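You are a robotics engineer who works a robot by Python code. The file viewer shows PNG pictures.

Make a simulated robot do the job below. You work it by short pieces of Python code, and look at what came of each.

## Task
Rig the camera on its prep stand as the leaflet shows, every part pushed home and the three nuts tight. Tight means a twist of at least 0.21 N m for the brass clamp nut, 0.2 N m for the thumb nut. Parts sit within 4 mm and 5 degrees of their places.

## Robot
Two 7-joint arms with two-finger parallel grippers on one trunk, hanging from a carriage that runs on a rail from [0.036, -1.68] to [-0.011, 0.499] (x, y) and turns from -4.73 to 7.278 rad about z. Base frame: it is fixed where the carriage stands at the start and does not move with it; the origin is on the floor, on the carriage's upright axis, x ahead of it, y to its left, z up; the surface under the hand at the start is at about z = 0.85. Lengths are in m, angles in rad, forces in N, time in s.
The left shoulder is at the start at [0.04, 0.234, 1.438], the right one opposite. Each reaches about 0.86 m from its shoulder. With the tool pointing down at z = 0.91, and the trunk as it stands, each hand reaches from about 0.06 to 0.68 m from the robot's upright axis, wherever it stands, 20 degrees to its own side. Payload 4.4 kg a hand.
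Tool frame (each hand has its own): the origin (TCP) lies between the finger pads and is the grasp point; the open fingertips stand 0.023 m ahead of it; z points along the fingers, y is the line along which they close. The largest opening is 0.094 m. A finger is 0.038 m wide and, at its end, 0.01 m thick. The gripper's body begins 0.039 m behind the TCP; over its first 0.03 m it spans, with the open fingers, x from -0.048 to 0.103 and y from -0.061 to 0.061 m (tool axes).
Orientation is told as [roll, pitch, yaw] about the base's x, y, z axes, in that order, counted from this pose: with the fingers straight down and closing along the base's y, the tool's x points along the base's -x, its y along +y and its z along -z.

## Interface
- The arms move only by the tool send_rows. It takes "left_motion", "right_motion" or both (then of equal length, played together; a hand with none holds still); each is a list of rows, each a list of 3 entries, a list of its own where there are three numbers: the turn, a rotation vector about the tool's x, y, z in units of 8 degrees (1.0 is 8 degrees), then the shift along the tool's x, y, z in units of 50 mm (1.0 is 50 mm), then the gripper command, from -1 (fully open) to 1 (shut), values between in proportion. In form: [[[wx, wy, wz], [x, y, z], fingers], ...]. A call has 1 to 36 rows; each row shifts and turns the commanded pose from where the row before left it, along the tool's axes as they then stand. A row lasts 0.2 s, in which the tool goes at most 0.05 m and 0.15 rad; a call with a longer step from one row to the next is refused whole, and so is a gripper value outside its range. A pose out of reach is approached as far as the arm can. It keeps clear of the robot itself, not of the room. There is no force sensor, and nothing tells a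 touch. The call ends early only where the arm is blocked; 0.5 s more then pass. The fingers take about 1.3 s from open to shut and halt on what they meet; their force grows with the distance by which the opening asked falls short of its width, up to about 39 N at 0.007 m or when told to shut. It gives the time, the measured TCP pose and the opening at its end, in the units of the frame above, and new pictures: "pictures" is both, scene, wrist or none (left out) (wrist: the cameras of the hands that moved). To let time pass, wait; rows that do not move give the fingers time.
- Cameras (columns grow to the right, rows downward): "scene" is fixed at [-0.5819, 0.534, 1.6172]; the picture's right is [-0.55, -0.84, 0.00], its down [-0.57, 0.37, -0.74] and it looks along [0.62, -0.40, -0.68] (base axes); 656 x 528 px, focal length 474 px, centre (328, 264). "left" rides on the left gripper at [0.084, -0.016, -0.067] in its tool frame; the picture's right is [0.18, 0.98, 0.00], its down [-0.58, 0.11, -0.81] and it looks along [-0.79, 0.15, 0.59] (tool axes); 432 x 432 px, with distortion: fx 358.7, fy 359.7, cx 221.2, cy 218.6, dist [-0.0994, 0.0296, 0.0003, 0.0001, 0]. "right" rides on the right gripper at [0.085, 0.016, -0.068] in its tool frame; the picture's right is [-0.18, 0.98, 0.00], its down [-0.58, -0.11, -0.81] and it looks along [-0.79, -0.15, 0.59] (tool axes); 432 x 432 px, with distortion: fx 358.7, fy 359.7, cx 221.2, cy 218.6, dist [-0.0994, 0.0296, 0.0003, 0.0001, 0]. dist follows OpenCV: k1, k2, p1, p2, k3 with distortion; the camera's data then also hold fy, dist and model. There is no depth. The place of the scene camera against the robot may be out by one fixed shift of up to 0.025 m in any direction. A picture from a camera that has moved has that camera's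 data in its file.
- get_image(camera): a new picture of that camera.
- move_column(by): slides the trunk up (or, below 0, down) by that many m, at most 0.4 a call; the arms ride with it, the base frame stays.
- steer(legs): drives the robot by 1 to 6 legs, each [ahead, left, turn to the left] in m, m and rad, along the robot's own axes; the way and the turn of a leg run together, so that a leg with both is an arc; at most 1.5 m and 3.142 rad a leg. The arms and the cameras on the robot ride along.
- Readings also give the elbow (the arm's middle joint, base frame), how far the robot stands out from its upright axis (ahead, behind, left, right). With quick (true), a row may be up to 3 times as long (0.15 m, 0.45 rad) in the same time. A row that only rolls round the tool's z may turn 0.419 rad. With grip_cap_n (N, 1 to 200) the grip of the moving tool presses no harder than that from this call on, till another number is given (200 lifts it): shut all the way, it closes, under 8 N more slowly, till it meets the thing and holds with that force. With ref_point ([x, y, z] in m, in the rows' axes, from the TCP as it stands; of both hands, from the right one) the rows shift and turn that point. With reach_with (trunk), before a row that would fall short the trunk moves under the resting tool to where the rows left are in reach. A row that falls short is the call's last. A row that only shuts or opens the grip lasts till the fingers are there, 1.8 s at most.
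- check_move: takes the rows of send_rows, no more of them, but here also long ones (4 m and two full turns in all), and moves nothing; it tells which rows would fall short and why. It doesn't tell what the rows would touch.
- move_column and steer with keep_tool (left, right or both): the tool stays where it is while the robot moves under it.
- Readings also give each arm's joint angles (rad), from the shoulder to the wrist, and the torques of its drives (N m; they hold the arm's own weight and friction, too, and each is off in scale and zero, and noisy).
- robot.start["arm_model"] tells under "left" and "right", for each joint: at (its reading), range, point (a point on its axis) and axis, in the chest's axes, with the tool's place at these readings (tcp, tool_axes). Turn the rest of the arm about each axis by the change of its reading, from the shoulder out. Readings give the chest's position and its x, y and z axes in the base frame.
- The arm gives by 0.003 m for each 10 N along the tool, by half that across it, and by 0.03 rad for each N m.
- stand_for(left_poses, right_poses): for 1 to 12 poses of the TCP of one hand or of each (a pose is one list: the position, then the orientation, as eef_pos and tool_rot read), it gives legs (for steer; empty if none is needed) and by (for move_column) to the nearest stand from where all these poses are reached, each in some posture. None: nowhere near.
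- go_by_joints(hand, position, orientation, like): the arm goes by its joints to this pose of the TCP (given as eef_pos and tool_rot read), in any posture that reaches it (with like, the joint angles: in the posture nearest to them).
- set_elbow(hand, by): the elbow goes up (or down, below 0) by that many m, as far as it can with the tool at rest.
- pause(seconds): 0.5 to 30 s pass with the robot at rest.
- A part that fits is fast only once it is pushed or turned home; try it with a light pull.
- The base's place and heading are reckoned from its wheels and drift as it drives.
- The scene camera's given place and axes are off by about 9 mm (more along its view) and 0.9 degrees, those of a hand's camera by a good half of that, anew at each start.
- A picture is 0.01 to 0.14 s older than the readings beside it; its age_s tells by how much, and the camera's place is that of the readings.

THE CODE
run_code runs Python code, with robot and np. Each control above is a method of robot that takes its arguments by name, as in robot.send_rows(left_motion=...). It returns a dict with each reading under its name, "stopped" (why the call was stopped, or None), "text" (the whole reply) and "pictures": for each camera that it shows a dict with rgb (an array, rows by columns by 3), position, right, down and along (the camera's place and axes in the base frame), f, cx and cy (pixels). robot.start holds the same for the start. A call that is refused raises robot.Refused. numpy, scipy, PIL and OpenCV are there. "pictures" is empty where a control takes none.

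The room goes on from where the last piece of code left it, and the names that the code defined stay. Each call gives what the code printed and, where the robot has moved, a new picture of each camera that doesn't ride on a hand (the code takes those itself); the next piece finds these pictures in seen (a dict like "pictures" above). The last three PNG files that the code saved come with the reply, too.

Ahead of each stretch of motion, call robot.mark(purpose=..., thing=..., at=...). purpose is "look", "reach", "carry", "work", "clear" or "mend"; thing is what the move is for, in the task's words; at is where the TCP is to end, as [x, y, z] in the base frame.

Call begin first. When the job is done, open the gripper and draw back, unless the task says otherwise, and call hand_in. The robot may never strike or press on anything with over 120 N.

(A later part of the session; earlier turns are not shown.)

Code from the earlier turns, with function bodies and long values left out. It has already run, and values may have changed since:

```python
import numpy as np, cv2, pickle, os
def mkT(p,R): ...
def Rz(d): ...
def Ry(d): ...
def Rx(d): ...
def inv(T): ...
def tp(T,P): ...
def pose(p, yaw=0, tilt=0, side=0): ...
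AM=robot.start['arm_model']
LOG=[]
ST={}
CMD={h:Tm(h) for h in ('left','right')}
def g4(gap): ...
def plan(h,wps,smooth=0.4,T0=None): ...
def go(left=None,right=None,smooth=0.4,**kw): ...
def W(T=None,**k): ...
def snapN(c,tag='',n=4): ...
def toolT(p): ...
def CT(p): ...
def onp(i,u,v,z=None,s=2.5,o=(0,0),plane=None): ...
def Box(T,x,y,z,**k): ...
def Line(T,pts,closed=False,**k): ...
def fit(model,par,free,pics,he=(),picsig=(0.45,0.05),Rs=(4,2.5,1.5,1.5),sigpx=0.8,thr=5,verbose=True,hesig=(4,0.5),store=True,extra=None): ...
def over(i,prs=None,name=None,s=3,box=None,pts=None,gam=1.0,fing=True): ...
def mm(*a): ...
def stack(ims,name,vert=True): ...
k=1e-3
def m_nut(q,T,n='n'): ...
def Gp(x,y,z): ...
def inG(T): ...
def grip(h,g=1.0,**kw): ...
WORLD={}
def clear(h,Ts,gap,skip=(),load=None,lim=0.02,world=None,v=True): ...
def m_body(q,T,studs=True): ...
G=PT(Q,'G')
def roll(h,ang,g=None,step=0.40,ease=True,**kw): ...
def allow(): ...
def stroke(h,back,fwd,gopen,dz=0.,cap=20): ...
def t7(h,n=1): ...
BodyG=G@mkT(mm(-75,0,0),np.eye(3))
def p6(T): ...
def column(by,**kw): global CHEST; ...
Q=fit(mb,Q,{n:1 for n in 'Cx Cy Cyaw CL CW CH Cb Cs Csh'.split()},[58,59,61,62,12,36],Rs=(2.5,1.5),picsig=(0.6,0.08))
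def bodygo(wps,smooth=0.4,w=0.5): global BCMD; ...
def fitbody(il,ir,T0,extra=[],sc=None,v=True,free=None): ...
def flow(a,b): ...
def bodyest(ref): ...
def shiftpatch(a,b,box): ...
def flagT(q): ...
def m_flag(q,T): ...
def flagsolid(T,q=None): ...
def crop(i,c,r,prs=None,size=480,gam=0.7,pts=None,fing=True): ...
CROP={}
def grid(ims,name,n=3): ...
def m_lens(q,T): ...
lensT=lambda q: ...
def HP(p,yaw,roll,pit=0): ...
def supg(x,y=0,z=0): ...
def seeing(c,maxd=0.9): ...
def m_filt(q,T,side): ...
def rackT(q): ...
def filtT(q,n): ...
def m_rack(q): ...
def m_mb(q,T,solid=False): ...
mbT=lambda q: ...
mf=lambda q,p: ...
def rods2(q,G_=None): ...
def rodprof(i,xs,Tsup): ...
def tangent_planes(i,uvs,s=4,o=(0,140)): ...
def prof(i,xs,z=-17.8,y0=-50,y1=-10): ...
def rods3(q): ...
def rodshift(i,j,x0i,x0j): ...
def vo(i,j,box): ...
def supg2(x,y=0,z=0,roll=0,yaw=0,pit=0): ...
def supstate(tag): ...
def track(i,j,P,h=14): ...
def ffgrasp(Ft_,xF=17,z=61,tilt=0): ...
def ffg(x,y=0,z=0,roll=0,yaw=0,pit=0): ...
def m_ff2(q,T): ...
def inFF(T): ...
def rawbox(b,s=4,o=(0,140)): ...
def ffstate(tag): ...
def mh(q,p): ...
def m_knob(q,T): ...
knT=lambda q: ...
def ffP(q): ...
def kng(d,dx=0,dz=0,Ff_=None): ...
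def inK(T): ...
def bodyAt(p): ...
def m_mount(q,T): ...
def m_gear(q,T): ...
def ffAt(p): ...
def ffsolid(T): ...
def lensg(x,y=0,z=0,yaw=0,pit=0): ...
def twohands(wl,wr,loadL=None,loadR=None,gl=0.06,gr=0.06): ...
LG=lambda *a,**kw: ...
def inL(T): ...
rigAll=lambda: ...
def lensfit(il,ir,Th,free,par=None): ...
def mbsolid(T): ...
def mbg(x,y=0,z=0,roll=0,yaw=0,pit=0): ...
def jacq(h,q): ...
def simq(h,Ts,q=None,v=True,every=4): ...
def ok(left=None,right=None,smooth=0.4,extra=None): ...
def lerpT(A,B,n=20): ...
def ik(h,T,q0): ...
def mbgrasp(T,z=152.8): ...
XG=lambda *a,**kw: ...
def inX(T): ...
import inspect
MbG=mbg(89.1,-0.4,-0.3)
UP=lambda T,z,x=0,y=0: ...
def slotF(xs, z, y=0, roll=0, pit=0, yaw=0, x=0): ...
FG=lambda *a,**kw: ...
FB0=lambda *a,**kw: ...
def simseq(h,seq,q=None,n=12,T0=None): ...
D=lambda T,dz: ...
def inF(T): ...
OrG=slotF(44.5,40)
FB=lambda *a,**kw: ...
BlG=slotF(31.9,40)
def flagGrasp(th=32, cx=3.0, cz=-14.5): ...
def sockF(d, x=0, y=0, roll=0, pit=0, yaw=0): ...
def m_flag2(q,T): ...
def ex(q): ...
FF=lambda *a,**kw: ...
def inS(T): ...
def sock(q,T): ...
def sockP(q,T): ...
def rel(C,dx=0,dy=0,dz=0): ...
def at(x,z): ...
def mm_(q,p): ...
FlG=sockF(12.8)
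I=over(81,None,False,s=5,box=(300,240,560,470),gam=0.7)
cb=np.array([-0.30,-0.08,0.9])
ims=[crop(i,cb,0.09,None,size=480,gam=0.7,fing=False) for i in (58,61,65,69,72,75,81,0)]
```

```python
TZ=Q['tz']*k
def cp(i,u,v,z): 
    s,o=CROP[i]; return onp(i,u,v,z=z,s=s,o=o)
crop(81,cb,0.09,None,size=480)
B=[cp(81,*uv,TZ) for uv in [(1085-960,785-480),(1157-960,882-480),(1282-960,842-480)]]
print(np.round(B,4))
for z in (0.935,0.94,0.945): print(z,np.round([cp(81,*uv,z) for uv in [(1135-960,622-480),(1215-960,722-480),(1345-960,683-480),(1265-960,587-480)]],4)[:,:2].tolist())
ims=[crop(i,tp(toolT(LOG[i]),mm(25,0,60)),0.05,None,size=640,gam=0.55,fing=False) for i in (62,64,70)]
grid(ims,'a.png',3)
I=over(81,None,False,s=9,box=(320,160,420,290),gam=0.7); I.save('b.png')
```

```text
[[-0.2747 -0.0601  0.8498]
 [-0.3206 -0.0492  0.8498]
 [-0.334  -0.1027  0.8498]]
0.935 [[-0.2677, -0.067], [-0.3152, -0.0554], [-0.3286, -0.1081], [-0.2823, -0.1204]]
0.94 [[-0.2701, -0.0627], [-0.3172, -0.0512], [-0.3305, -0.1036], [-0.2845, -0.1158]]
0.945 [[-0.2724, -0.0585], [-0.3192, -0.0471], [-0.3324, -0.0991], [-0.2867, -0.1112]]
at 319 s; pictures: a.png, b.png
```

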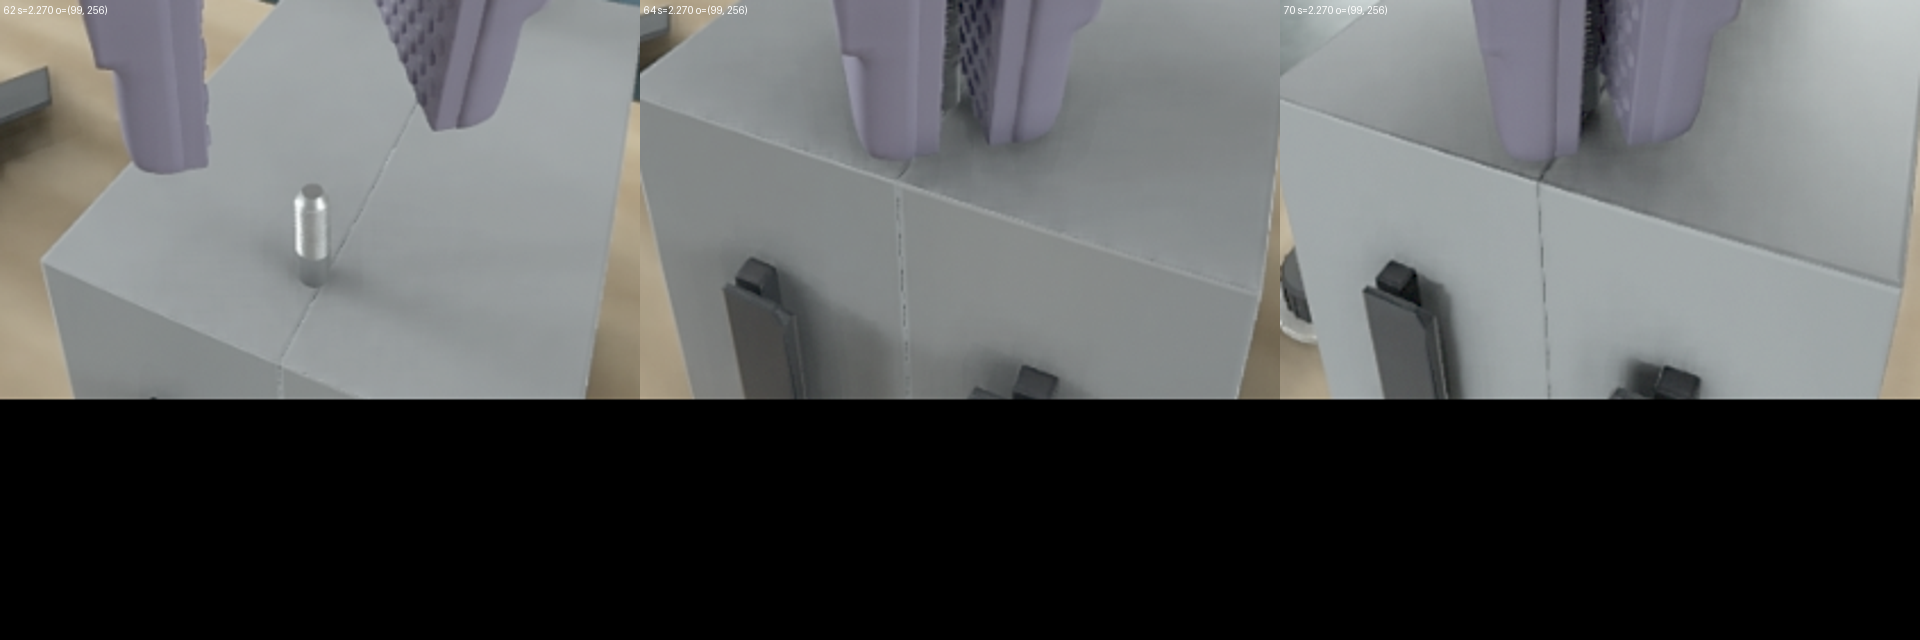

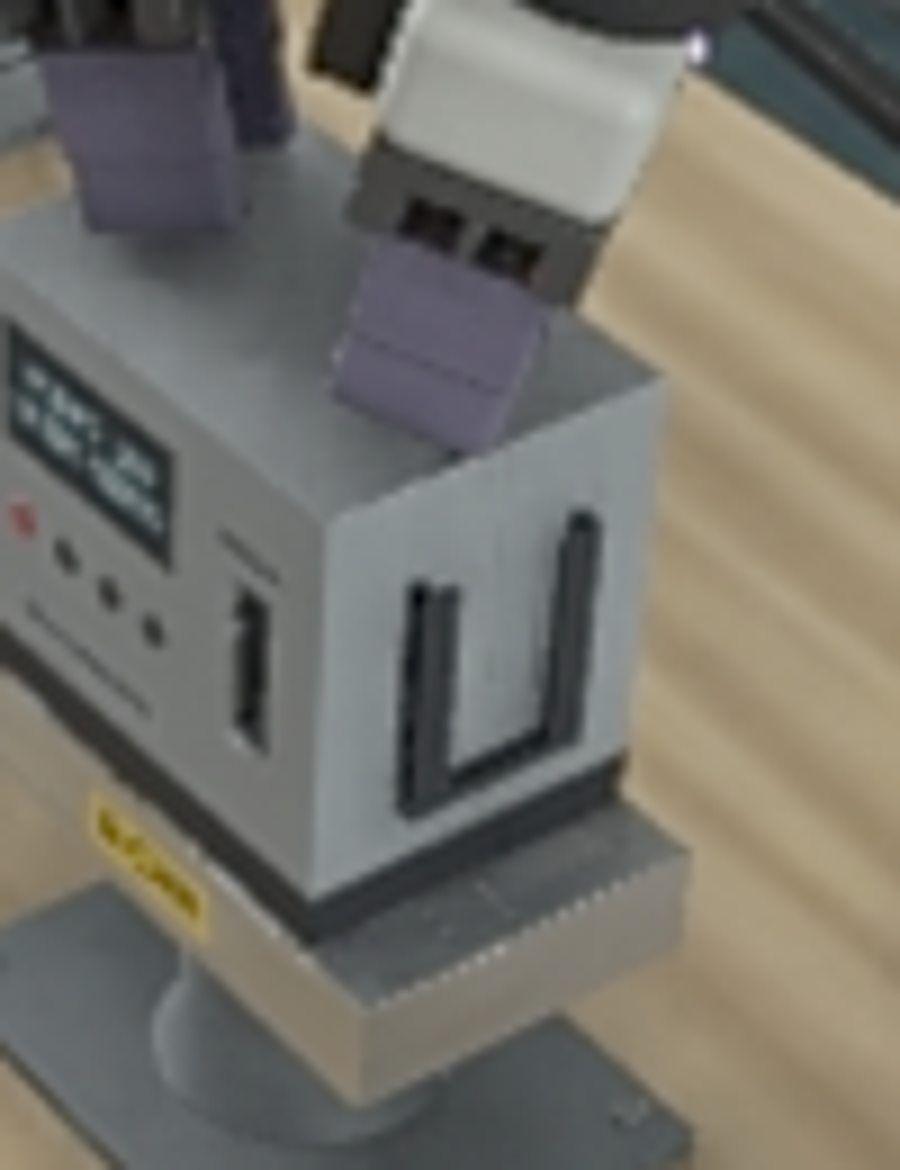

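```python
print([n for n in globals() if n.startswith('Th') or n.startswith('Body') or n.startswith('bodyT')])
def m_rails(q,T):
    x0=-q['CL']/2*k; d=q['Rd']*k; t=q['Rt']*k; o=[]
    for s in(-1,1):
        o.append(Box(T,(x0-d,x0),sorted((s*q['Ry0']*k,s*q['Ry1']*k)),(q['Rzb']*k,q['Rzt']*k),skip=('+x',)))
        o.append(Box(T,(x0-d-t,x0-d),sorted((s*q['Ry2']*k,s*q['Ry1']*k)),(q['Rzb']*k,q['Rzl']*k)))
    o.append(Box(T,(x0-d,x0),(-q['Ry0']*k,q['Ry0']*k),(q['Rzb']*k,q['Rzf']*k),skip=('+x',)))
    return o
qR=dict(Rd=6,Rt=2.5,Ry0=20.5,Ry1=26.5,Ry2=14,Rzb=27,Rzt=93,Rzl=91,Rzf=32)
def pb(q): return BodyG@mkT(mm(q['px'],q['py'],q['pz']),Rz(q['prz'])@Ry(q['pry'])@Rx(q['prx']))
z70=(toolT(LOG[70])[2,3]-toolT(LOG[73])[2,3])*1e3; print(z70, np.round((toolT(LOG[70])[:3,3]-toolT(LOG[73])[:3,3])*1e3,1))
qb=dict(px=0,py=0,pz=z70,prx=0,pry=0,prz=0)
qb=fit(lambda q,p:m_body(Q,pb(q),False),qb,dict(px=3,py=3,pz=3,prx=1,pry=1,prz=1),[70],Rs=(8,5,3,1.5),picsig=(0.01,0.001),store=False)
B70=pb(qb)
pr=m_body(Q,B70,False)+m_rails({**Q,**qR},B70)
stack([over(70,pr,False,s=3.5,box=(20,130,400,432),gam=0.55),over(81,m_body(Q,BodyG,False)+m_rails({**Q,**qR},BodyG),False,s=8,box=(330,170,410,290),gam=0.7)],'a.png',False)
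```

```text
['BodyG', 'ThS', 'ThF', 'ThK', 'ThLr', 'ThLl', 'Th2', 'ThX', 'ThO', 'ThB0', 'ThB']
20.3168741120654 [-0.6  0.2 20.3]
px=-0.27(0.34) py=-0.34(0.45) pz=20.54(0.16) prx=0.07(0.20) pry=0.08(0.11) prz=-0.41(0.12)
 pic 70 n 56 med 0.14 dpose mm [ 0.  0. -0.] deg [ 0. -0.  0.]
at 319 s; pictures: a.png
```

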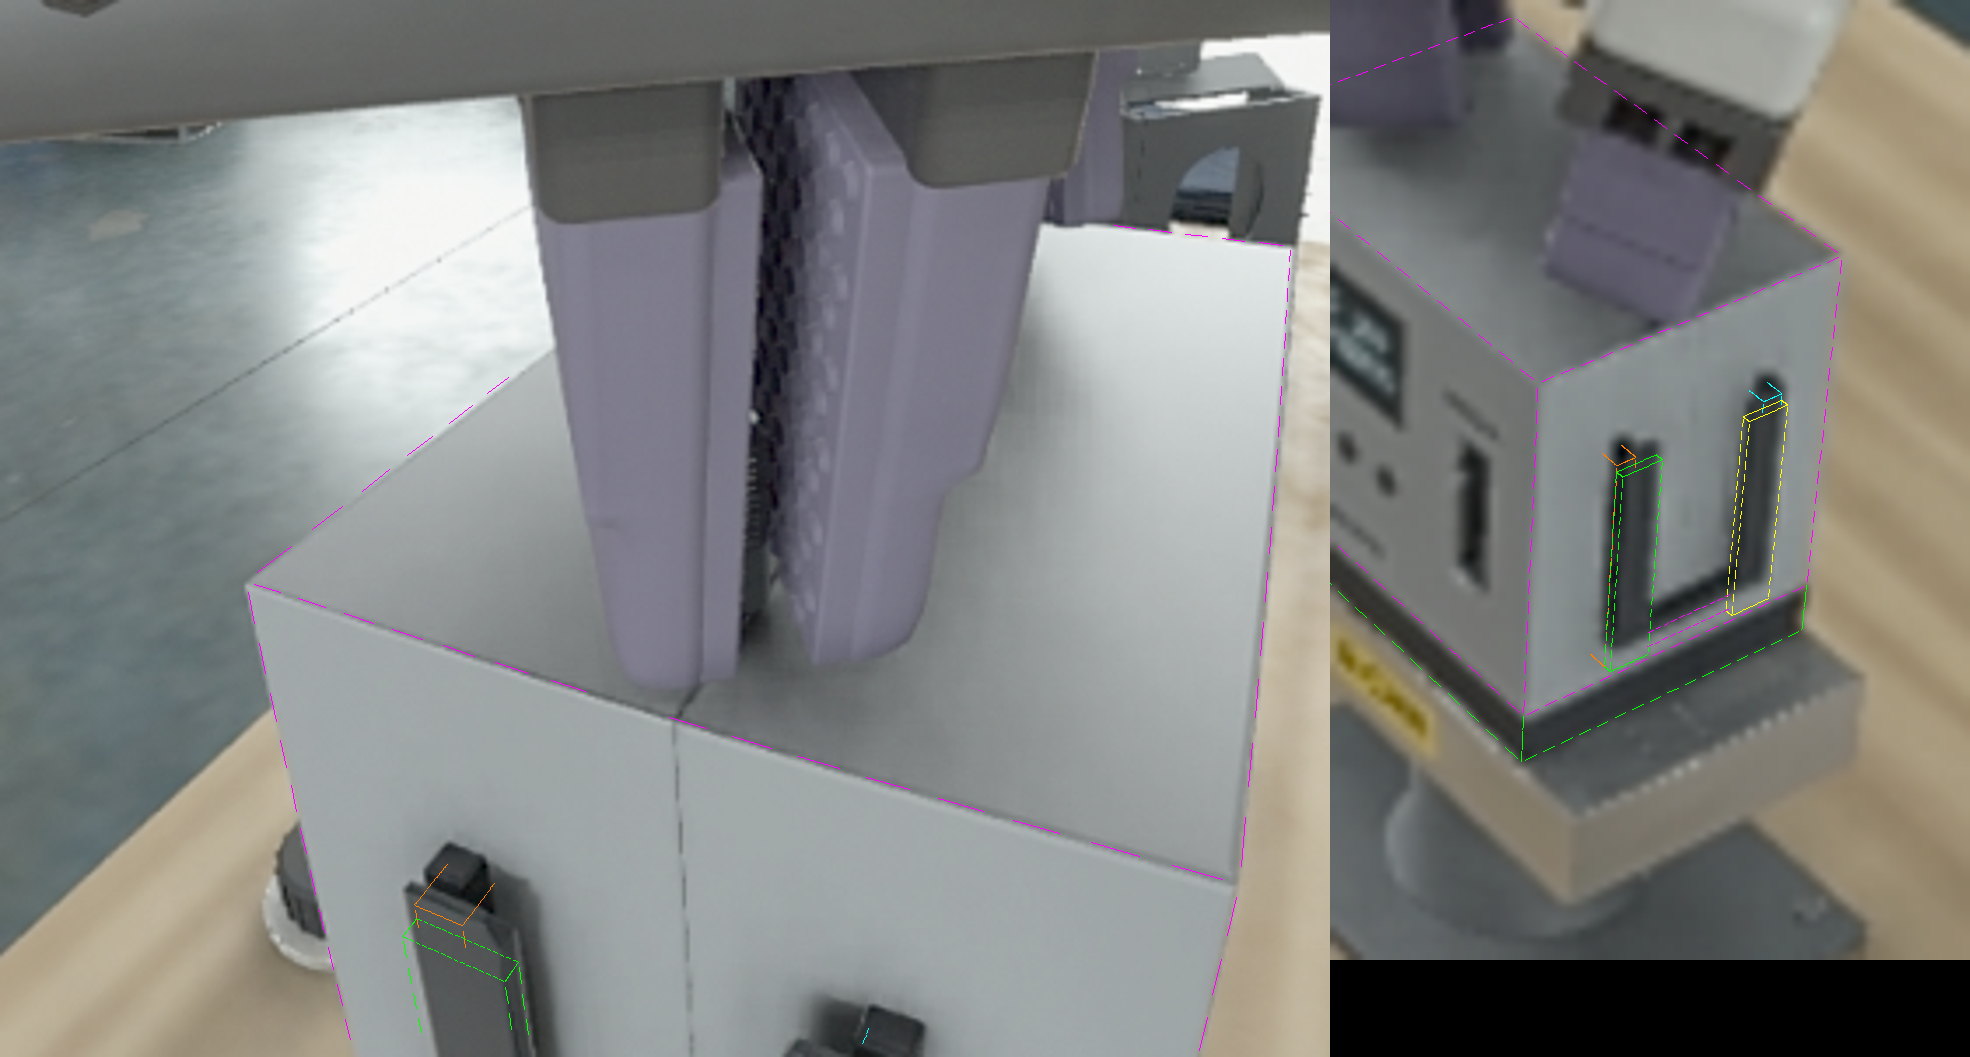

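```python
qR=dict(Rd=4.5,Rt=2.2,Ry0=20.0,Ry1=25.5,Ry2=13.5,Rzb=33,Rzt=96,Rzl=95,Rzf=38)
pr=m_rails({**Q,**qR},B70)
I1=over(70,None,False,s=12,box=(125,360,185,432),gam=0.4);I2=over(70,pr,False,s=12,box=(125,360,185,432),gam=0.4);I3=over(70,pr,False,s=9,box=(235,400,295,432),gam=0.4)
stack([I1,I2,I3],'a.png',False)
I=crop(58,np.array([-0.28,-0.085,0.895]),0.06,None,size=900,gam=0.8); J=crop(8,tp(np.eye(4),onp(8,615/2.2*2.5,425/2.2*2.5,plane=None,z=0.98)),0.03,None,size=900,gam=1,fing=False) if False else over(8,None,False,s=14,box=(255,172,315,236),gam=1,fing=False)
stack([I,J],'b.png',False)
```

```text
at 319 s; pictures: a.png, b.png
```

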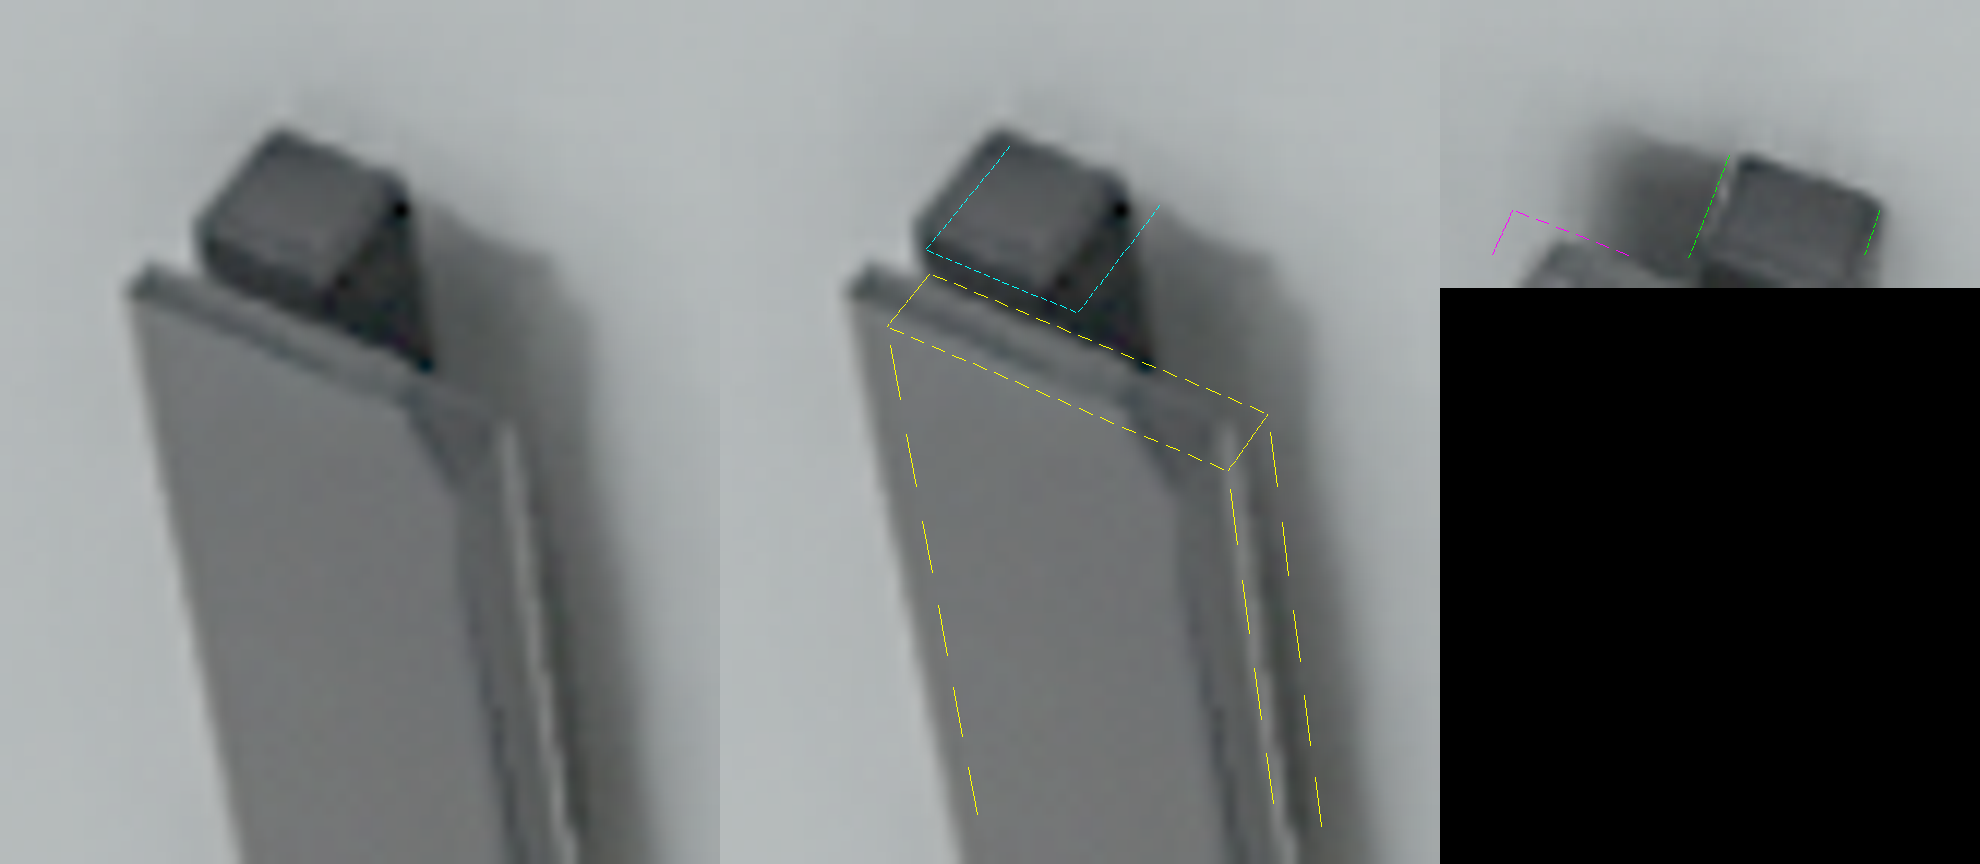

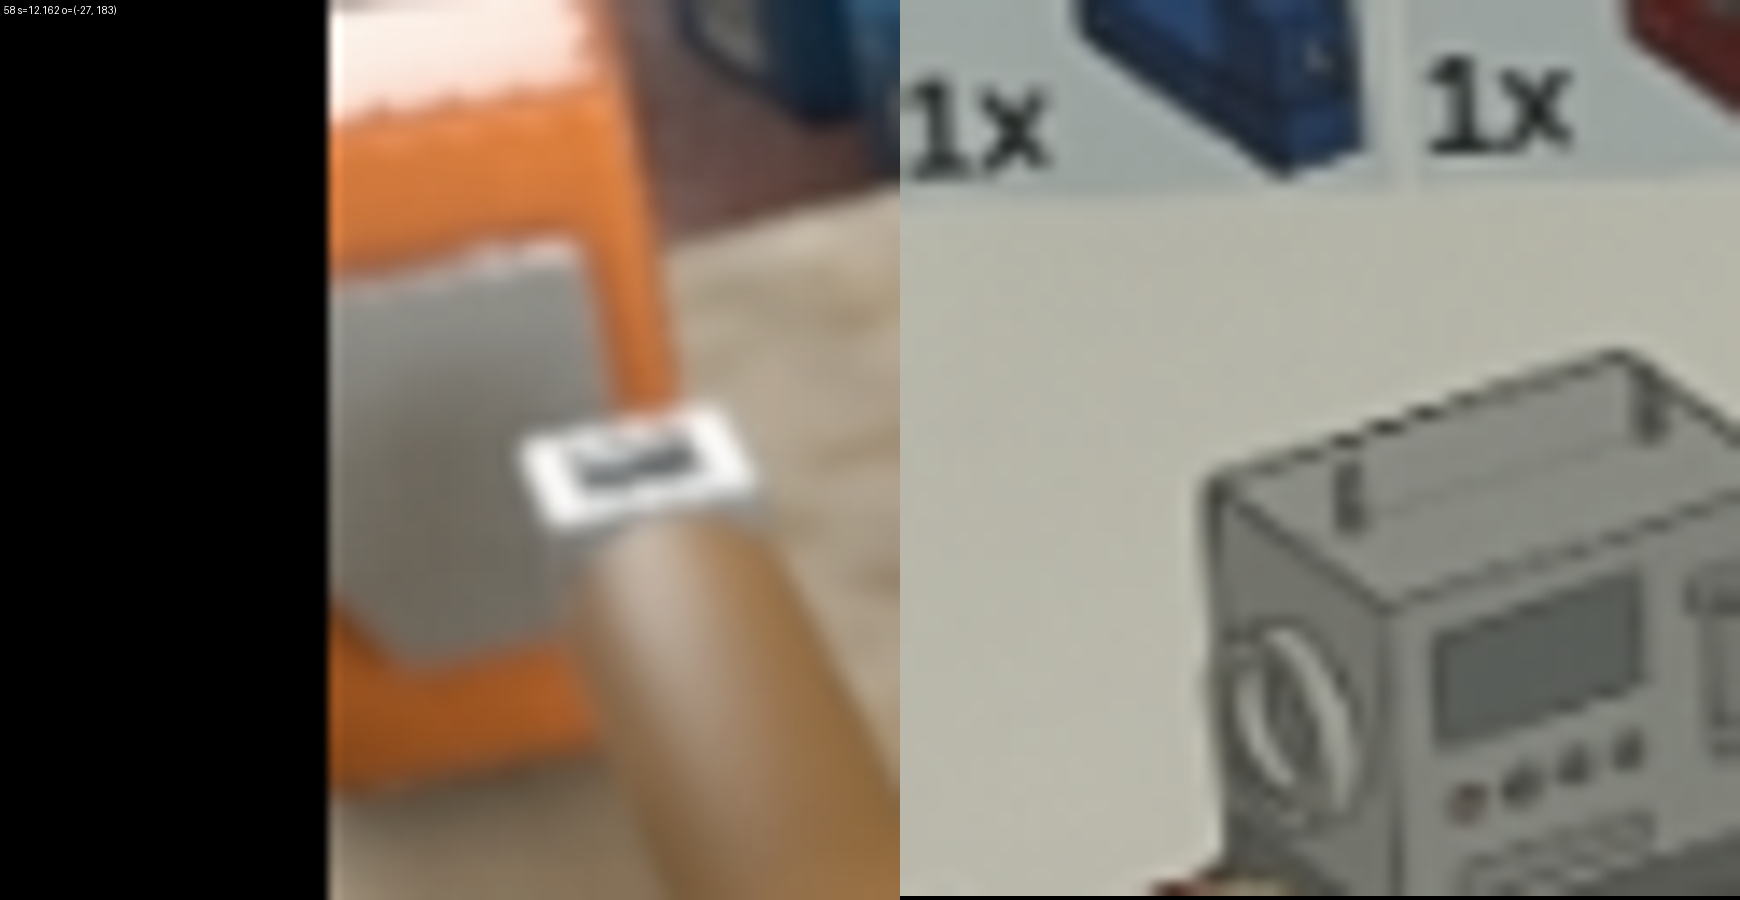

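```python
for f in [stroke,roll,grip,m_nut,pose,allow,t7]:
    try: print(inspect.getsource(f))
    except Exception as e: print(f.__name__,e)
print({n:round(Q[n],1) for n in Q if n[0] in 'mn'})
Q.update(Rd=4.8,Rt=2.4,Ry0=20.8,Ry1=26.2,Ry2=14.5,Rzb=33,Rzt=96.5,Rzl=96,Rzf=38)
def batT(q): return mkT(mm(q['Ax'],q['Ay'],Q['tz']),Rz(q['Ayaw']))
def m_bat(q,T,wedge=True):
    d=q['AD']/2*k; o=[Box(T,(-d,d),(-q['AW']/2*k,q['AW']/2*k),(0,q['AH']*k))]
    if wedge:
        x=d+q['Aw']*k; w=q['Aww']/2; o.append(Line(T,[[x,s*y*k,z*k] for s,y,z in [(1,w,q['Az1']),(-1,w,q['Az1']),(-1,w,q['Az0']+10),(-1,w-7,q['Az0']),(1,w-7,q['Az0']),(1,w,q['Az0']+10)]],closed=True))
    return o
qa=dict(Ax=-304,Ay=-81,Ayaw=-13.5,AD=48,AW=55,AH=93,Aw=7.5,Aww=40,Az0=15,Az1=70)
sc=snapN('scene','parts',4); isc=sc['id']
qa=fit(lambda q,p:m_bat(q,batT(q),p['cam']!='scene'),qa,dict(Ax=3,Ay=3,Ayaw=2,AD=3,AW=3,AH=3,Az0=3,Az1=3),[81,isc,58,10],Rs=(3,2,1.5))
pr=m_bat(qa,batT(qa))
grid([crop(isc,cb,0.08,pr[:1],size=600),crop(58,cb,0.08,pr,size=600),crop(10,cb+[0,0,0.04],0.05,pr[:1],size=600)],'a.png',3)
```

```text
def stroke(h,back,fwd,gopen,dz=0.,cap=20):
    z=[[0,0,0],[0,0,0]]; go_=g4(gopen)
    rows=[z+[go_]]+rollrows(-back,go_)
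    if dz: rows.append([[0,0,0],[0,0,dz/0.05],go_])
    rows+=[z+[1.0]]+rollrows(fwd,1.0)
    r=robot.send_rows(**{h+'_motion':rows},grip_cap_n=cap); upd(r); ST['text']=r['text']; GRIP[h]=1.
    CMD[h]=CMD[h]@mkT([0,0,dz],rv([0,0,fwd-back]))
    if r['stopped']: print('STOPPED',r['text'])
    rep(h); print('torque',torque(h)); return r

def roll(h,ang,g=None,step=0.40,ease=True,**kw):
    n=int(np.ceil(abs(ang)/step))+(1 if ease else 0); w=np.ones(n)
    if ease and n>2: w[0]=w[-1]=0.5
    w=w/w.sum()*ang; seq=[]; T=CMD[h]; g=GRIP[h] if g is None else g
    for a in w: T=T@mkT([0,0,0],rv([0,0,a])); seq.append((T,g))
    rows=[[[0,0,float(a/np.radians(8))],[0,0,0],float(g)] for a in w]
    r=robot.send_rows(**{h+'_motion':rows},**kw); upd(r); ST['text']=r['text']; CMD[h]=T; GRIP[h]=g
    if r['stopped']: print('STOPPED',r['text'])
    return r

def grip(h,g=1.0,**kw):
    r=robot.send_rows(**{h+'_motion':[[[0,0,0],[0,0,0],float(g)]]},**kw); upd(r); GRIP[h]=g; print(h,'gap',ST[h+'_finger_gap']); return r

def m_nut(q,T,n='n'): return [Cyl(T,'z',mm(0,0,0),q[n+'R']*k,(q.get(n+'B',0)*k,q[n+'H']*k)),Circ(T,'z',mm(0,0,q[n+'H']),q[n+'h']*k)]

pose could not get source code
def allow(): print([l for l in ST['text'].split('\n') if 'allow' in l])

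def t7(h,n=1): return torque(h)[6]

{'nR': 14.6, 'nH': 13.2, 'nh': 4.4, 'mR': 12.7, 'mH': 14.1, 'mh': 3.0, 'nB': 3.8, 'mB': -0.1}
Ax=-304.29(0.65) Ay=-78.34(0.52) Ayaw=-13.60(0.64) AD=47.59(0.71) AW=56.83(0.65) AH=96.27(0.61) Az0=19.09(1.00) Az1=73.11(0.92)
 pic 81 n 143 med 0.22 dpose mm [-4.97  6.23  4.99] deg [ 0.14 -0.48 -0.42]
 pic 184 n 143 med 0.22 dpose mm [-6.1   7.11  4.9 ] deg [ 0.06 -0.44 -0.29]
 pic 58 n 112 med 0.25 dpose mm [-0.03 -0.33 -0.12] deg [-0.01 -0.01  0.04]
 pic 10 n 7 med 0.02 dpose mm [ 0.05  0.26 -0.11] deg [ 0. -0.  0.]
at 319 s; pictures: a.png
```

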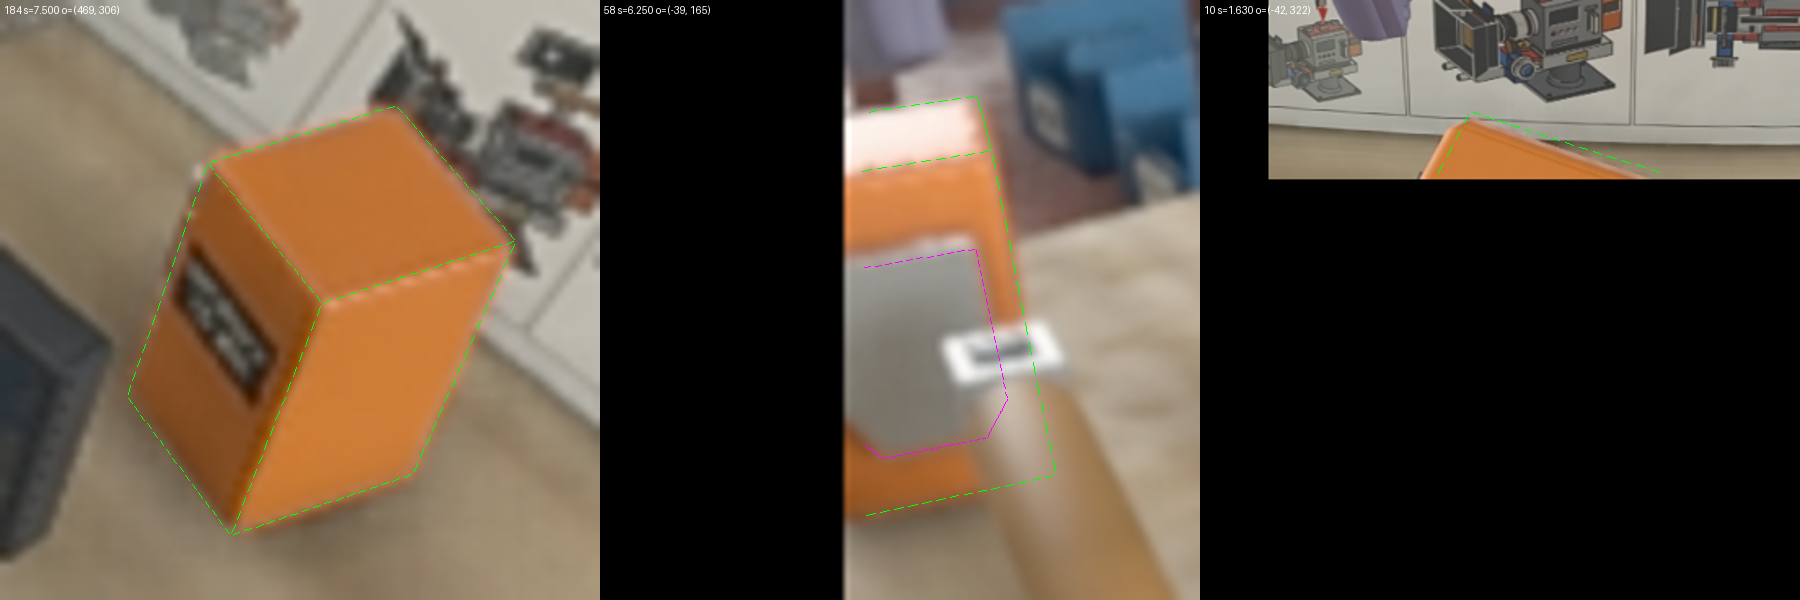

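```python
Q.update(qa); At=batT(Q); WORLD['battery']=m_bat(Q,At,False)
R0=np.diag([-1.,1,-1])
def VT(p,yaw): return mkT(p,Rz(yaw)@R0)
Ga=At@mkT(mm(-1,0,91),R0)
def batG(z,x=0,y=0,roll=0,pit=0,yaw=0): # battery frame with its bottom at rig height z and the wedge on the body's rear face
    return G@mkT(mm(-145+x,y,z+19),Rx(roll)@Ry(pit)@Rz(yaw))@mkT(mm(-7.5-Q['AD']/2,0,-19),np.eye(3))
ThA0=inv(Ga)@At
clear('right',[batG(19)@inv(ThA0)],0.057,lim=0.03)
CR=CMD['right']; print(np.round(p6(CR),3))
wr=[W(mkT([0.12,0.22,1.14],lerpT(CR,Ga,10)[2][:3,:3]),v=0.2,w=0.7),W(mkT([-0.14,0.12,1.16],lerpT(CR,Ga,10)[7][:3,:3]),v=0.235,w=0.7),W(UP(Ga,0.15,0.0,0.03),g=g4(0.08),v=0.235,w=0.7),W(UP(Ga,0.10),v=0.2)]
N1=np.array([0.5245,0.1556,TZ])
CL=CMD['left']
for yaw in (0,-60,-120,-180,-240):
    q=simq('left',lerpT(CL,VT(N1+[0,0,0.16],0),10)+lerpT(VT(N1+[0,0,0.16],0),VT(N1+[0,0,0.16],yaw/2),10)+lerpT(VT(N1+[0,0,0.16],yaw/2),VT(N1+[0,0,0.075],yaw),10),v=False)[-1]
    q2=simq('left',lerpT(VT(N1+[0,0,0.075],yaw),VT(Gp(-24,0,150+50)+[0.2,0.1,0.05],yaw),10)+lerpT(VT(Gp(-24,0,150+50)+[0.2,0.1,0.05],yaw),VT(Gp(-24,0,150+50),yaw),10),q[:7],v=False)[-1]
    print(yaw,np.round(q,2),np.round(q2,2))
print(ok(None,wr)); s=simq('right',[T for T,g in plan('right',wr)],every=3)
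clear('right',[T for T,g in plan('right',wr)],0.094,lim=0.06)
```

```text
clear: xbox/body 12.5, fin+/body 12.8, fin-/body 12.8, tip+/body 13.3, tip-/body 13.3, rail/body 22.5
[ 0.215  0.205  1.1    1.569  0.003 -1.723]
0 [-0.15  0.98 -1.02  1.15  1.03 -0.36  1.83  0.  ] [ 0.06  0.55 -0.92  2.18  0.37 -1.74  2.63  0.  ]
-60 [ 0.04  1.02 -1.37  1.15  1.   -0.25  1.01  0.  ] [ 0.18  0.62 -1.08  2.18  0.45 -1.68  1.71  0.  ]
-120 [ 0.23  1.02 -1.71  1.15  0.81 -0.16  0.32  0.  ] [ 0.34  0.68 -1.27  2.18  0.52 -1.61  0.8   0.  ]
-180 [ 0.35  1.01 -1.92  1.15  0.46 -0.11 -0.27  0.  ] [ 0.64  0.71 -1.61  2.18  0.61 -1.47 -0.03  0.  ]
-240 [ 0.43  0.99 -2.06  1.15  0.07 -0.1  -0.85  0.  ] [ 1.01  0.63 -2.05  2.18  0.69 -1.26 -0.8   0.  ]
(True, 'every row is in reach')
[[-0.11  0.08 -1.35  1.3  -0.25  0.35  1.69  0.  ]
 [ 0.17  0.28 -1.69  1.68 -0.29 -0.09  1.8   0.  ]
 [ 0.61  0.37 -2.09  1.98 -0.1  -0.43  1.76  0.  ]
 [ 1.01  0.41 -2.4   2.17  0.12 -0.59  1.6   0.  ]
 [ 1.24  0.49 -2.57  2.26  0.34 -0.71  1.24  2.38]
 [ 1.32  0.66 -2.57  2.08  0.62 -0.66  0.69  1.94]
 [ 1.3   0.67 -2.57  1.76  0.81 -0.56  0.3   0.37]]
[ 1.24  0.6  -2.57  1.59  0.91 -0.48  0.23  0.1 ]
  clear: tip+/monitor 42.0, tip-/body 55.1, fin-/body 58.1
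at 319 s; pictures: scene
```

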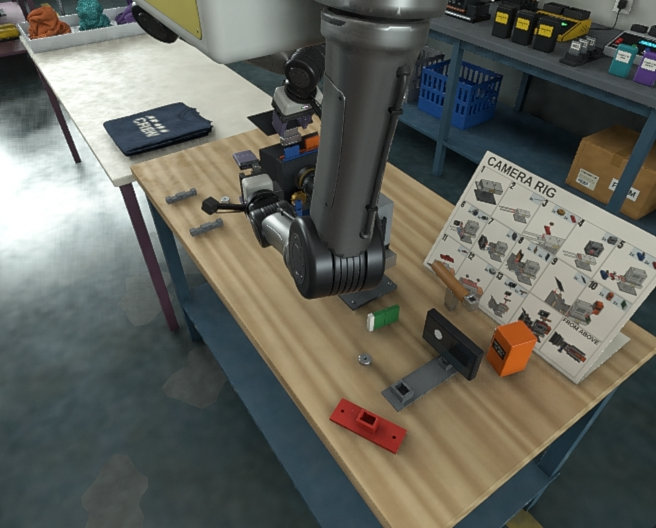

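```python
for i in (6,8,10,12,27,36,62,70,83,110,111,113,117,127,130,134):
    p=LOG[i]
    if 'q' in p: print(i,p['tag'],np.round(p6(toolT(p)),2),np.round(p['q'],2))
print(ST['right_elbow'],ST['left_elbow'],ST['chest position'],ST['stands out'])
print(np.array(AM['right']['range']))
```

```text
6 leaf1 [-0.16 -0.08  1.06  0.   -0.29 -1.33] [ 1.08  0.7  -1.57  1.85  0.87 -1.22  1.02]
8 leaf2 [-0.33 -0.13  1.1   0.   -0.29 -1.33] [ 1.17  0.98 -1.54  1.73  1.13 -1.06  0.6 ]
10 leaf3 [-0.32 -0.14  1.    0.   -0.   -1.33] [ 1.1   0.73 -1.61  1.3   1.31 -1.14  0.38]
12 obs [ 0.12  0.18  1.03  0.   -0.33 -1.07] [ 0.84 -0.01 -1.82  1.94  0.48 -1.61  1.48]
27 obs2 [-0.01  0.08  1.06  0.   -0.3  -0.09] [ 1.26  0.39 -1.96  2.04  0.96 -1.    0.34]
36 nutpre [-0.08  0.07  1.06 -0.   -0.35 -0.05] [ 1.29  0.61 -2.    2.13  0.98 -0.87  0.17]
62 bodypre [ 0.11 -0.12  1.04  0.01 -0.22 -0.82] [ 0.96  0.04 -1.78  1.44  0.8  -1.14  0.85]
70 bodystage [ 0.02  0.03  1.13 -0.01 -0.23  0.64] [ 1.25  0.22 -2.04  2.1   1.04 -1.07 -0.2 ]
83 lenspre [-0.05  0.18  1.02 -0.   -0.   -1.58] [ 0.42  0.42 -1.85  2.12  0.29 -1.61  1.85]
110 lensgrip [-0.05  0.18  0.94 -0.    0.   -1.57] [ 0.37  0.39 -1.86  1.84  0.25 -1.38  1.8 ]
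111 lenshold [ 0.06  0.2   1.06  1.57  0.   -1.55] [ 0.06  0.52 -1.53  1.8  -0.19  0.3   1.84]
113 lensboth [ 0.06  0.2   1.06  1.57  0.   -1.55] [ 0.06  0.52 -1.53  1.8  -0.19  0.3   1.84]
117 lensstage [ 0.1   0.15  1.04  1.57  0.   -2.09] [-0.39  0.24 -0.99  1.64 -0.17  0.34  1.53]
127 lensdone [ 0.1   0.15  1.04  1.57  0.   -2.09] [-0.39  0.24 -0.99  1.64 -0.17  0.34  1.53]
130 obsrods [ 0.22  0.2   1.    1.57  0.   -1.73] [-0.13  0.04 -1.32  1.23 -0.24  0.41  1.68]
134 mbstage [ 0.22  0.2   1.    1.57  0.01 -1.73] [-0.13  0.04 -1.33  1.24 -0.24  0.41  1.68]
[-0.2263, 0.2787, 1.2566] [0.5009, 0.2211, 1.372] [-0.0052, 0.2805, 1.6292] [0.301, 0.094, 0.587, 0.299]
[[-1.1519  2.9671]
 [-0.4014  2.5656]
 [-2.5656  2.5656]
 [ 0.0349  2.5133]
 [-2.8623  2.8623]
 [-2.0071  2.0071]
 [-3.002   3.002 ]]
at 319 s; pictures: none, as the robot has not moved
```

```python
Gn1=VT(N1+[0,0,0.0275],10)
wl=[W(rel(CL,-2,0,12),v=0.06),W(rel(CL,-2,10,55),v=0.15),W(mkT([0.42,0.16,1.20],lerpT(CL,Gn1,10)[5][:3,:3]),g=g4(0.045),v=0.22),W(UP(Gn1,0.17,-0.01),v=0.22),W(UP(Gn1,0.10),v=0.15)]
o=ok(wl,wr); print(o)
for T,g in plan('left',wl): print(np.round(T[:3,3],3),clear('left',[T],0.053,lim=0.05,v=False)[:1])
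twohands(wl,wr,gl=0.053,gr=0.094)
```

```text
(True, 'every row is in reach')
[0.321 0.033 1.145] [(-1.0, 'tip+', 'flag')]
[0.321 0.034 1.155] [(0.5, 'tip-', 'flag')]
[0.321 0.039 1.177] [(20.0, 'tip-', 'flag')]
[0.332 0.057 1.194] [(32.0, 'tip-', 'flag')]
[0.357 0.087 1.198] [(27.7, 'tip-', 'flag')]
[0.382 0.116 1.199] [(20.3, 'tip-', 'flag')]
[0.41  0.145 1.196] [(19.0, 'tip-', 'flag')]
[0.435 0.158 1.175] [(35.6, 'tip-', 'flag')]
[0.458 0.158 1.139] [(30.4, 'cam', 'flag')]
[0.479 0.157 1.105] [(-0.7, 'cam', 'flag')]
[0.501 0.156 1.068] [(1.4, 'cam', 'flag')]
[0.515 0.156 1.035] [(24.2, 'cam', 'flag')]
[0.521 0.156 1.005] [(44.0, 'brk', 'flag')]
[0.523 0.156 0.985] []
[0.524 0.156 0.977] []
hands apart [100, 100, 100, 100, 100, 100, 100, 100, 100, 100, 100, 100, 100, 100, 100, 100, 100, 100, 100, 100, 100]
at 319 s; pictures: scene
```

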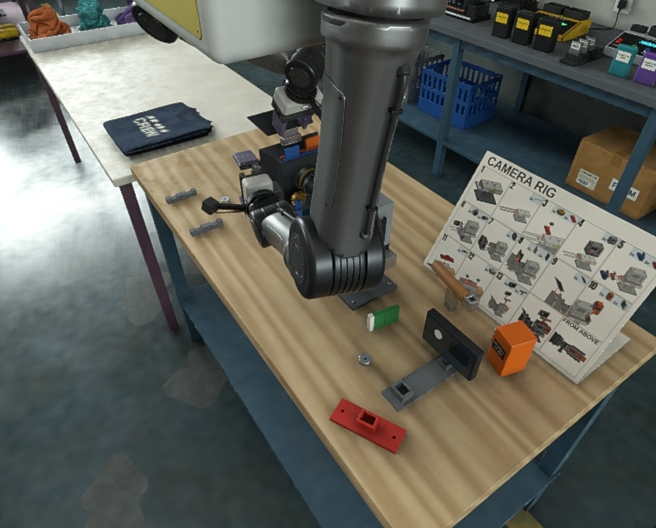

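```python
Gn1=VT(N1+[0,0,0.0275],-25)
wl=[W(rel(CL,-2,0,12),v=0.06),W(rel(CL,-2,10,65),v=0.15),W(mkT([0.43,0.19,1.21],lerpT(CL,Gn1,10)[6][:3,:3]),g=g4(0.045),v=0.22),W(UP(Gn1,0.20,0.0,0.02),v=0.22),W(UP(Gn1,0.10),v=0.18)]
o=ok(wl,wr); print(o)
cs=[clear('left',[T],0.053,lim=0.06,v=False)[:1] for T,g in plan('left',wl)]; print(cs)
if o[0] and min(c_[0][0] for c_ in cs[3:] if c_)>25:
    robot.mark(purpose='reach',thing='battery',at=list(Ga[:3,3]))
    r=go(wl,wr); r=column(-0.05)
    a=snapN('left','nut1 pre'); b=snapN('right','bat pre'); s_=snapN('scene','bat pre',2)
    stack([over(a['id'],m_nut(Q,mkT(N1,np.eye(3)),'m'),False,s=2.2),over(b['id'],m_bat(Q,At,False),False,s=2.2)],'a.png',False)
```

```text
(True, 'every row is in reach')
[[(-1.0, 'tip+', 'flag')], [(2.5, 'tip-', 'flag')], [(21.7, 'tip-', 'flag')], [(39.6, 'tip+', 'flag')], [(39.8, 'tip+', 'flag')], [(33.0, 'tip-', 'flag')], [(27.7, 'tip-', 'flag')], [(39.3, 'tip-', 'flag')], [(53.7, 'tip-', 'flag')], [(57.5, 'rail', 'flag')], [], [], [], [], [], []]
left pos [0.5217 0.1585 0.9776] err mm [-2.8  2.9  0.3] deg [ 0.03 -0.08  0.08] gap 0.0449 q [-0.19  1.15 -1.06  1.41  0.82 -0.39  1.72]
right pos [-0.3054 -0.0807  1.0414] err mm [-0.1 -2.6  0.6] deg [ 0.24 -0.23  0.08] gap 0.0802 q [ 1.04  0.76 -2.18  1.58  0.94 -0.68 -0.08]
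hands rose -0.049250000000000016 chest -0.048699999999999966 travel -0.05 None
left pos [0.5221 0.1586 0.928 ] err mm [-2.4  3.   0.7] deg [ 0.03 -0.08  0.08] gap 0.0449 q [-0.17  1.15 -1.08  1.4   0.81 -0.38  1.74]
right pos [-0.3051 -0.0797  0.9925] err mm [ 0.2 -1.6  1.7] deg [ 0.24 -0.23  0.08] gap 0.0802 q [ 1.04  0.76 -2.18  1.59  0.94 -0.68 -0.07]
at 325 s; pictures: scene, a.png
```

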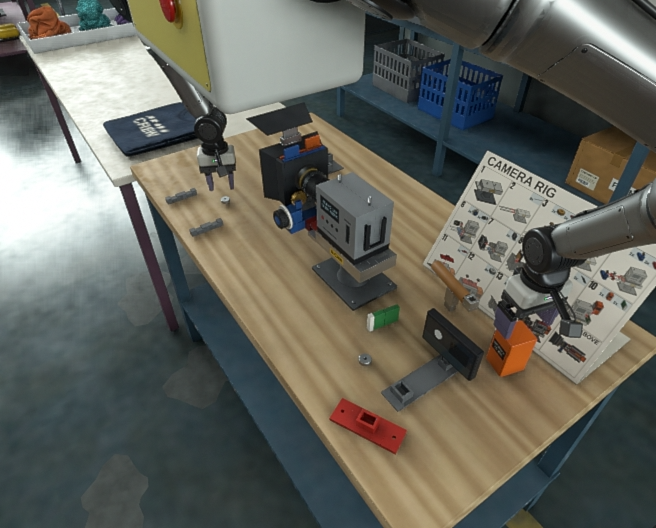

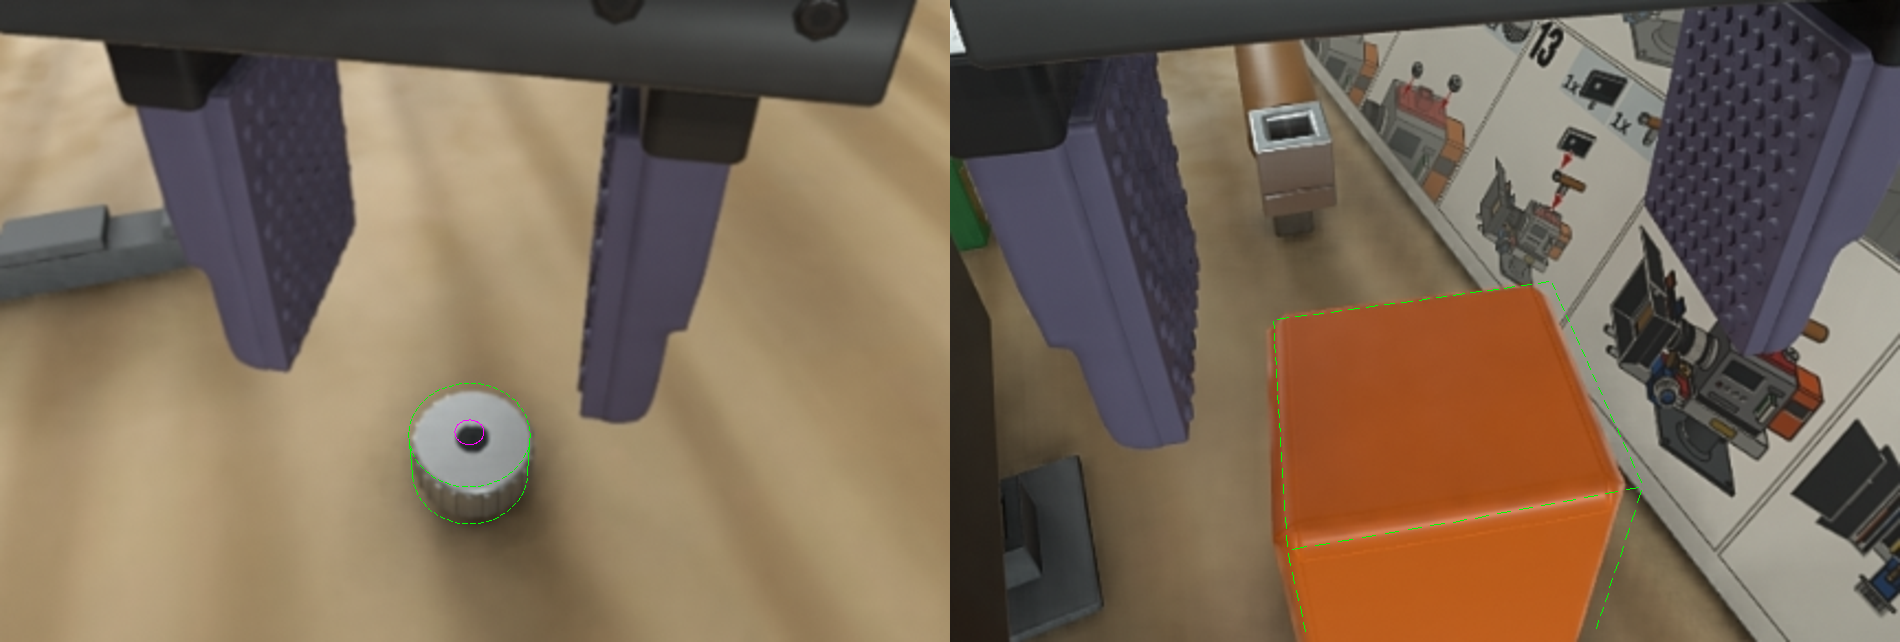

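```python
ibp=b['id']; inp=a['id']; isc=s_['id']
def m_batR(q,T,C):
    """silhouette-aware rounded box: straight edges moved to where a rounded edge's outline is seen from C"""
    r=q['Ar']*k; hx,hy,H=q['AD']/2*k-r,q['AW']/2*k-r,q['AH']*k-r; c=tp(inv(T),C); o=[]
    E=[((sx*hx,sy*hy,r),(sx*hx,sy*hy,H),[np.array([sx,0,0]),np.array([0,sy,0])]) for sx in(-1,1) for sy in(-1,1)]
    for z,sz in((H,1),(r,-1)):
        E+=[((s*hx,-hy,z),(s*hx,hy,z),[np.array([s,0,0]),np.array([0,0,sz])]) for s in(-1,1)]+[((-hx,s*hy,z),(hx,s*hy,z),[np.array([0,s,0]),np.array([0,0,sz])]) for s in(-1,1)]
    for A,B,(n1,n2) in E:
        A,B=np.array(A),np.array(B); v=c-(A+B)/2; a1,a2=v@n1,v@n2
        if a1*a2<0:
            n=(abs(a2)*n1+abs(a1)*n2); n=n/np.linalg.norm(n); o.append(Line(T,[A+r*n,B+r*n]))
    return o
Q['Ar']=3
def mb_(q,p): return m_batR(q,batT(q),CT(p)[:3,3])+(m_bat(q,batT(q))[1:] if p['id']==58 else [])
qa=fit(mb_,{n:Q[n] for n in Q if n[0]=='A'},dict(Ax=3,Ay=3,Ayaw=2,AD=2,AW=2,AH=2,Az0=2,Az1=2),[81,184,58,10,ibp],Rs=(5,3,2,1.5),store=False)
pr=mb_(qa,LOG[ibp])
allp=lambda: rigAll()+m_mb(Q,MbG)+m_flag2(Q,FlG)+m_rails(Q,BodyG)+m_filt(Q,OrG,-1)[1:2]+m_filt(Q,BlG,1)[1:2]
stack([over(ibp,pr,False,s=2.2),over(isc,allp(),False,s=5,box=(235,90,415,290),gam=0.7)],'a.png',False)
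```

```text
Traceback (most recent call last):
  File "code234", line 15, in <module>
    qa=fit(mb_,{n:Q[n] for n in Q if n[0]=='A'},dict(Ax=3,Ay=3,Ayaw=2,AD=2,AW=2,AH=2,Az0=2,Az1=2),[81,184,58,10,ibp],Rs=(5,3,2,1.5),store=False)
  File "code234", line 14, in mb_
    def mb_(q,p): return m_batR(q,batT(q),CT(p)[:3,3])+(m_bat(q,batT(q))[1:] if p['id']==58 else [])
                                          ~~^^^
KeyError: 'T'
at 325 s; pictures: none, as the robot has not moved
```

```python
def mb_(q,p): return m_batR(q,batT(q),CT(LOG[p['id']])[:3,3])+(m_bat(q,batT(q))[1:] if p['id']==58 else [])
qa=fit(mb_,{n:Q[n] for n in Q if n[0]=='A'},dict(Ax=3,Ay=3,Ayaw=2,AD=2,AW=2,AH=2,Az0=2,Az1=2),[81,184,58,10,ibp],Rs=(5,3,2,1.5),store=False)
pr=mb_(qa,LOG[ibp])
allp=lambda: rigAll()+m_mb(Q,MbG)+m_flag2(Q,FlG)+m_rails(Q,BodyG)+m_filt(Q,OrG,-1)[1:2]+m_filt(Q,BlG,1)[1:2]
stack([over(ibp,pr,False,s=2.2),over(isc,allp(),False,s=5,box=(235,90,415,290),gam=0.7)],'a.png',False)
```

```text
Ax=-302.33(0.44) Ay=-78.31(0.36) Ayaw=-14.47(0.24) AD=49.04(0.37) AW=55.83(0.33) AH=96.71(0.64) Az0=20.35(0.90) Az1=74.34(0.90)
 pic 81 n 95 med 0.15 dpose mm [  4.81  -2.71 -11.28] deg [-0.31 -0.    0.05]
 pic 184 n 96 med 0.12 dpose mm [  4.68  -3.34 -11.42] deg [-0.27 -0.05  0.02]
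 pic 58 n 107 med 0.35 dpose mm [-0.02 -0.32 -0.18] deg [-0.01 -0.02  0.04]
 pic 10 n 16 med 0.08 dpose mm [-0.25  0.68 -0.41] deg [0. 0. 0.]
 pic 186 n 58 med 0.15 dpose mm [ 0.22 -0.34  0.62] deg [-0.01 -0.    0.  ]
at 325 s; pictures: a.png
```

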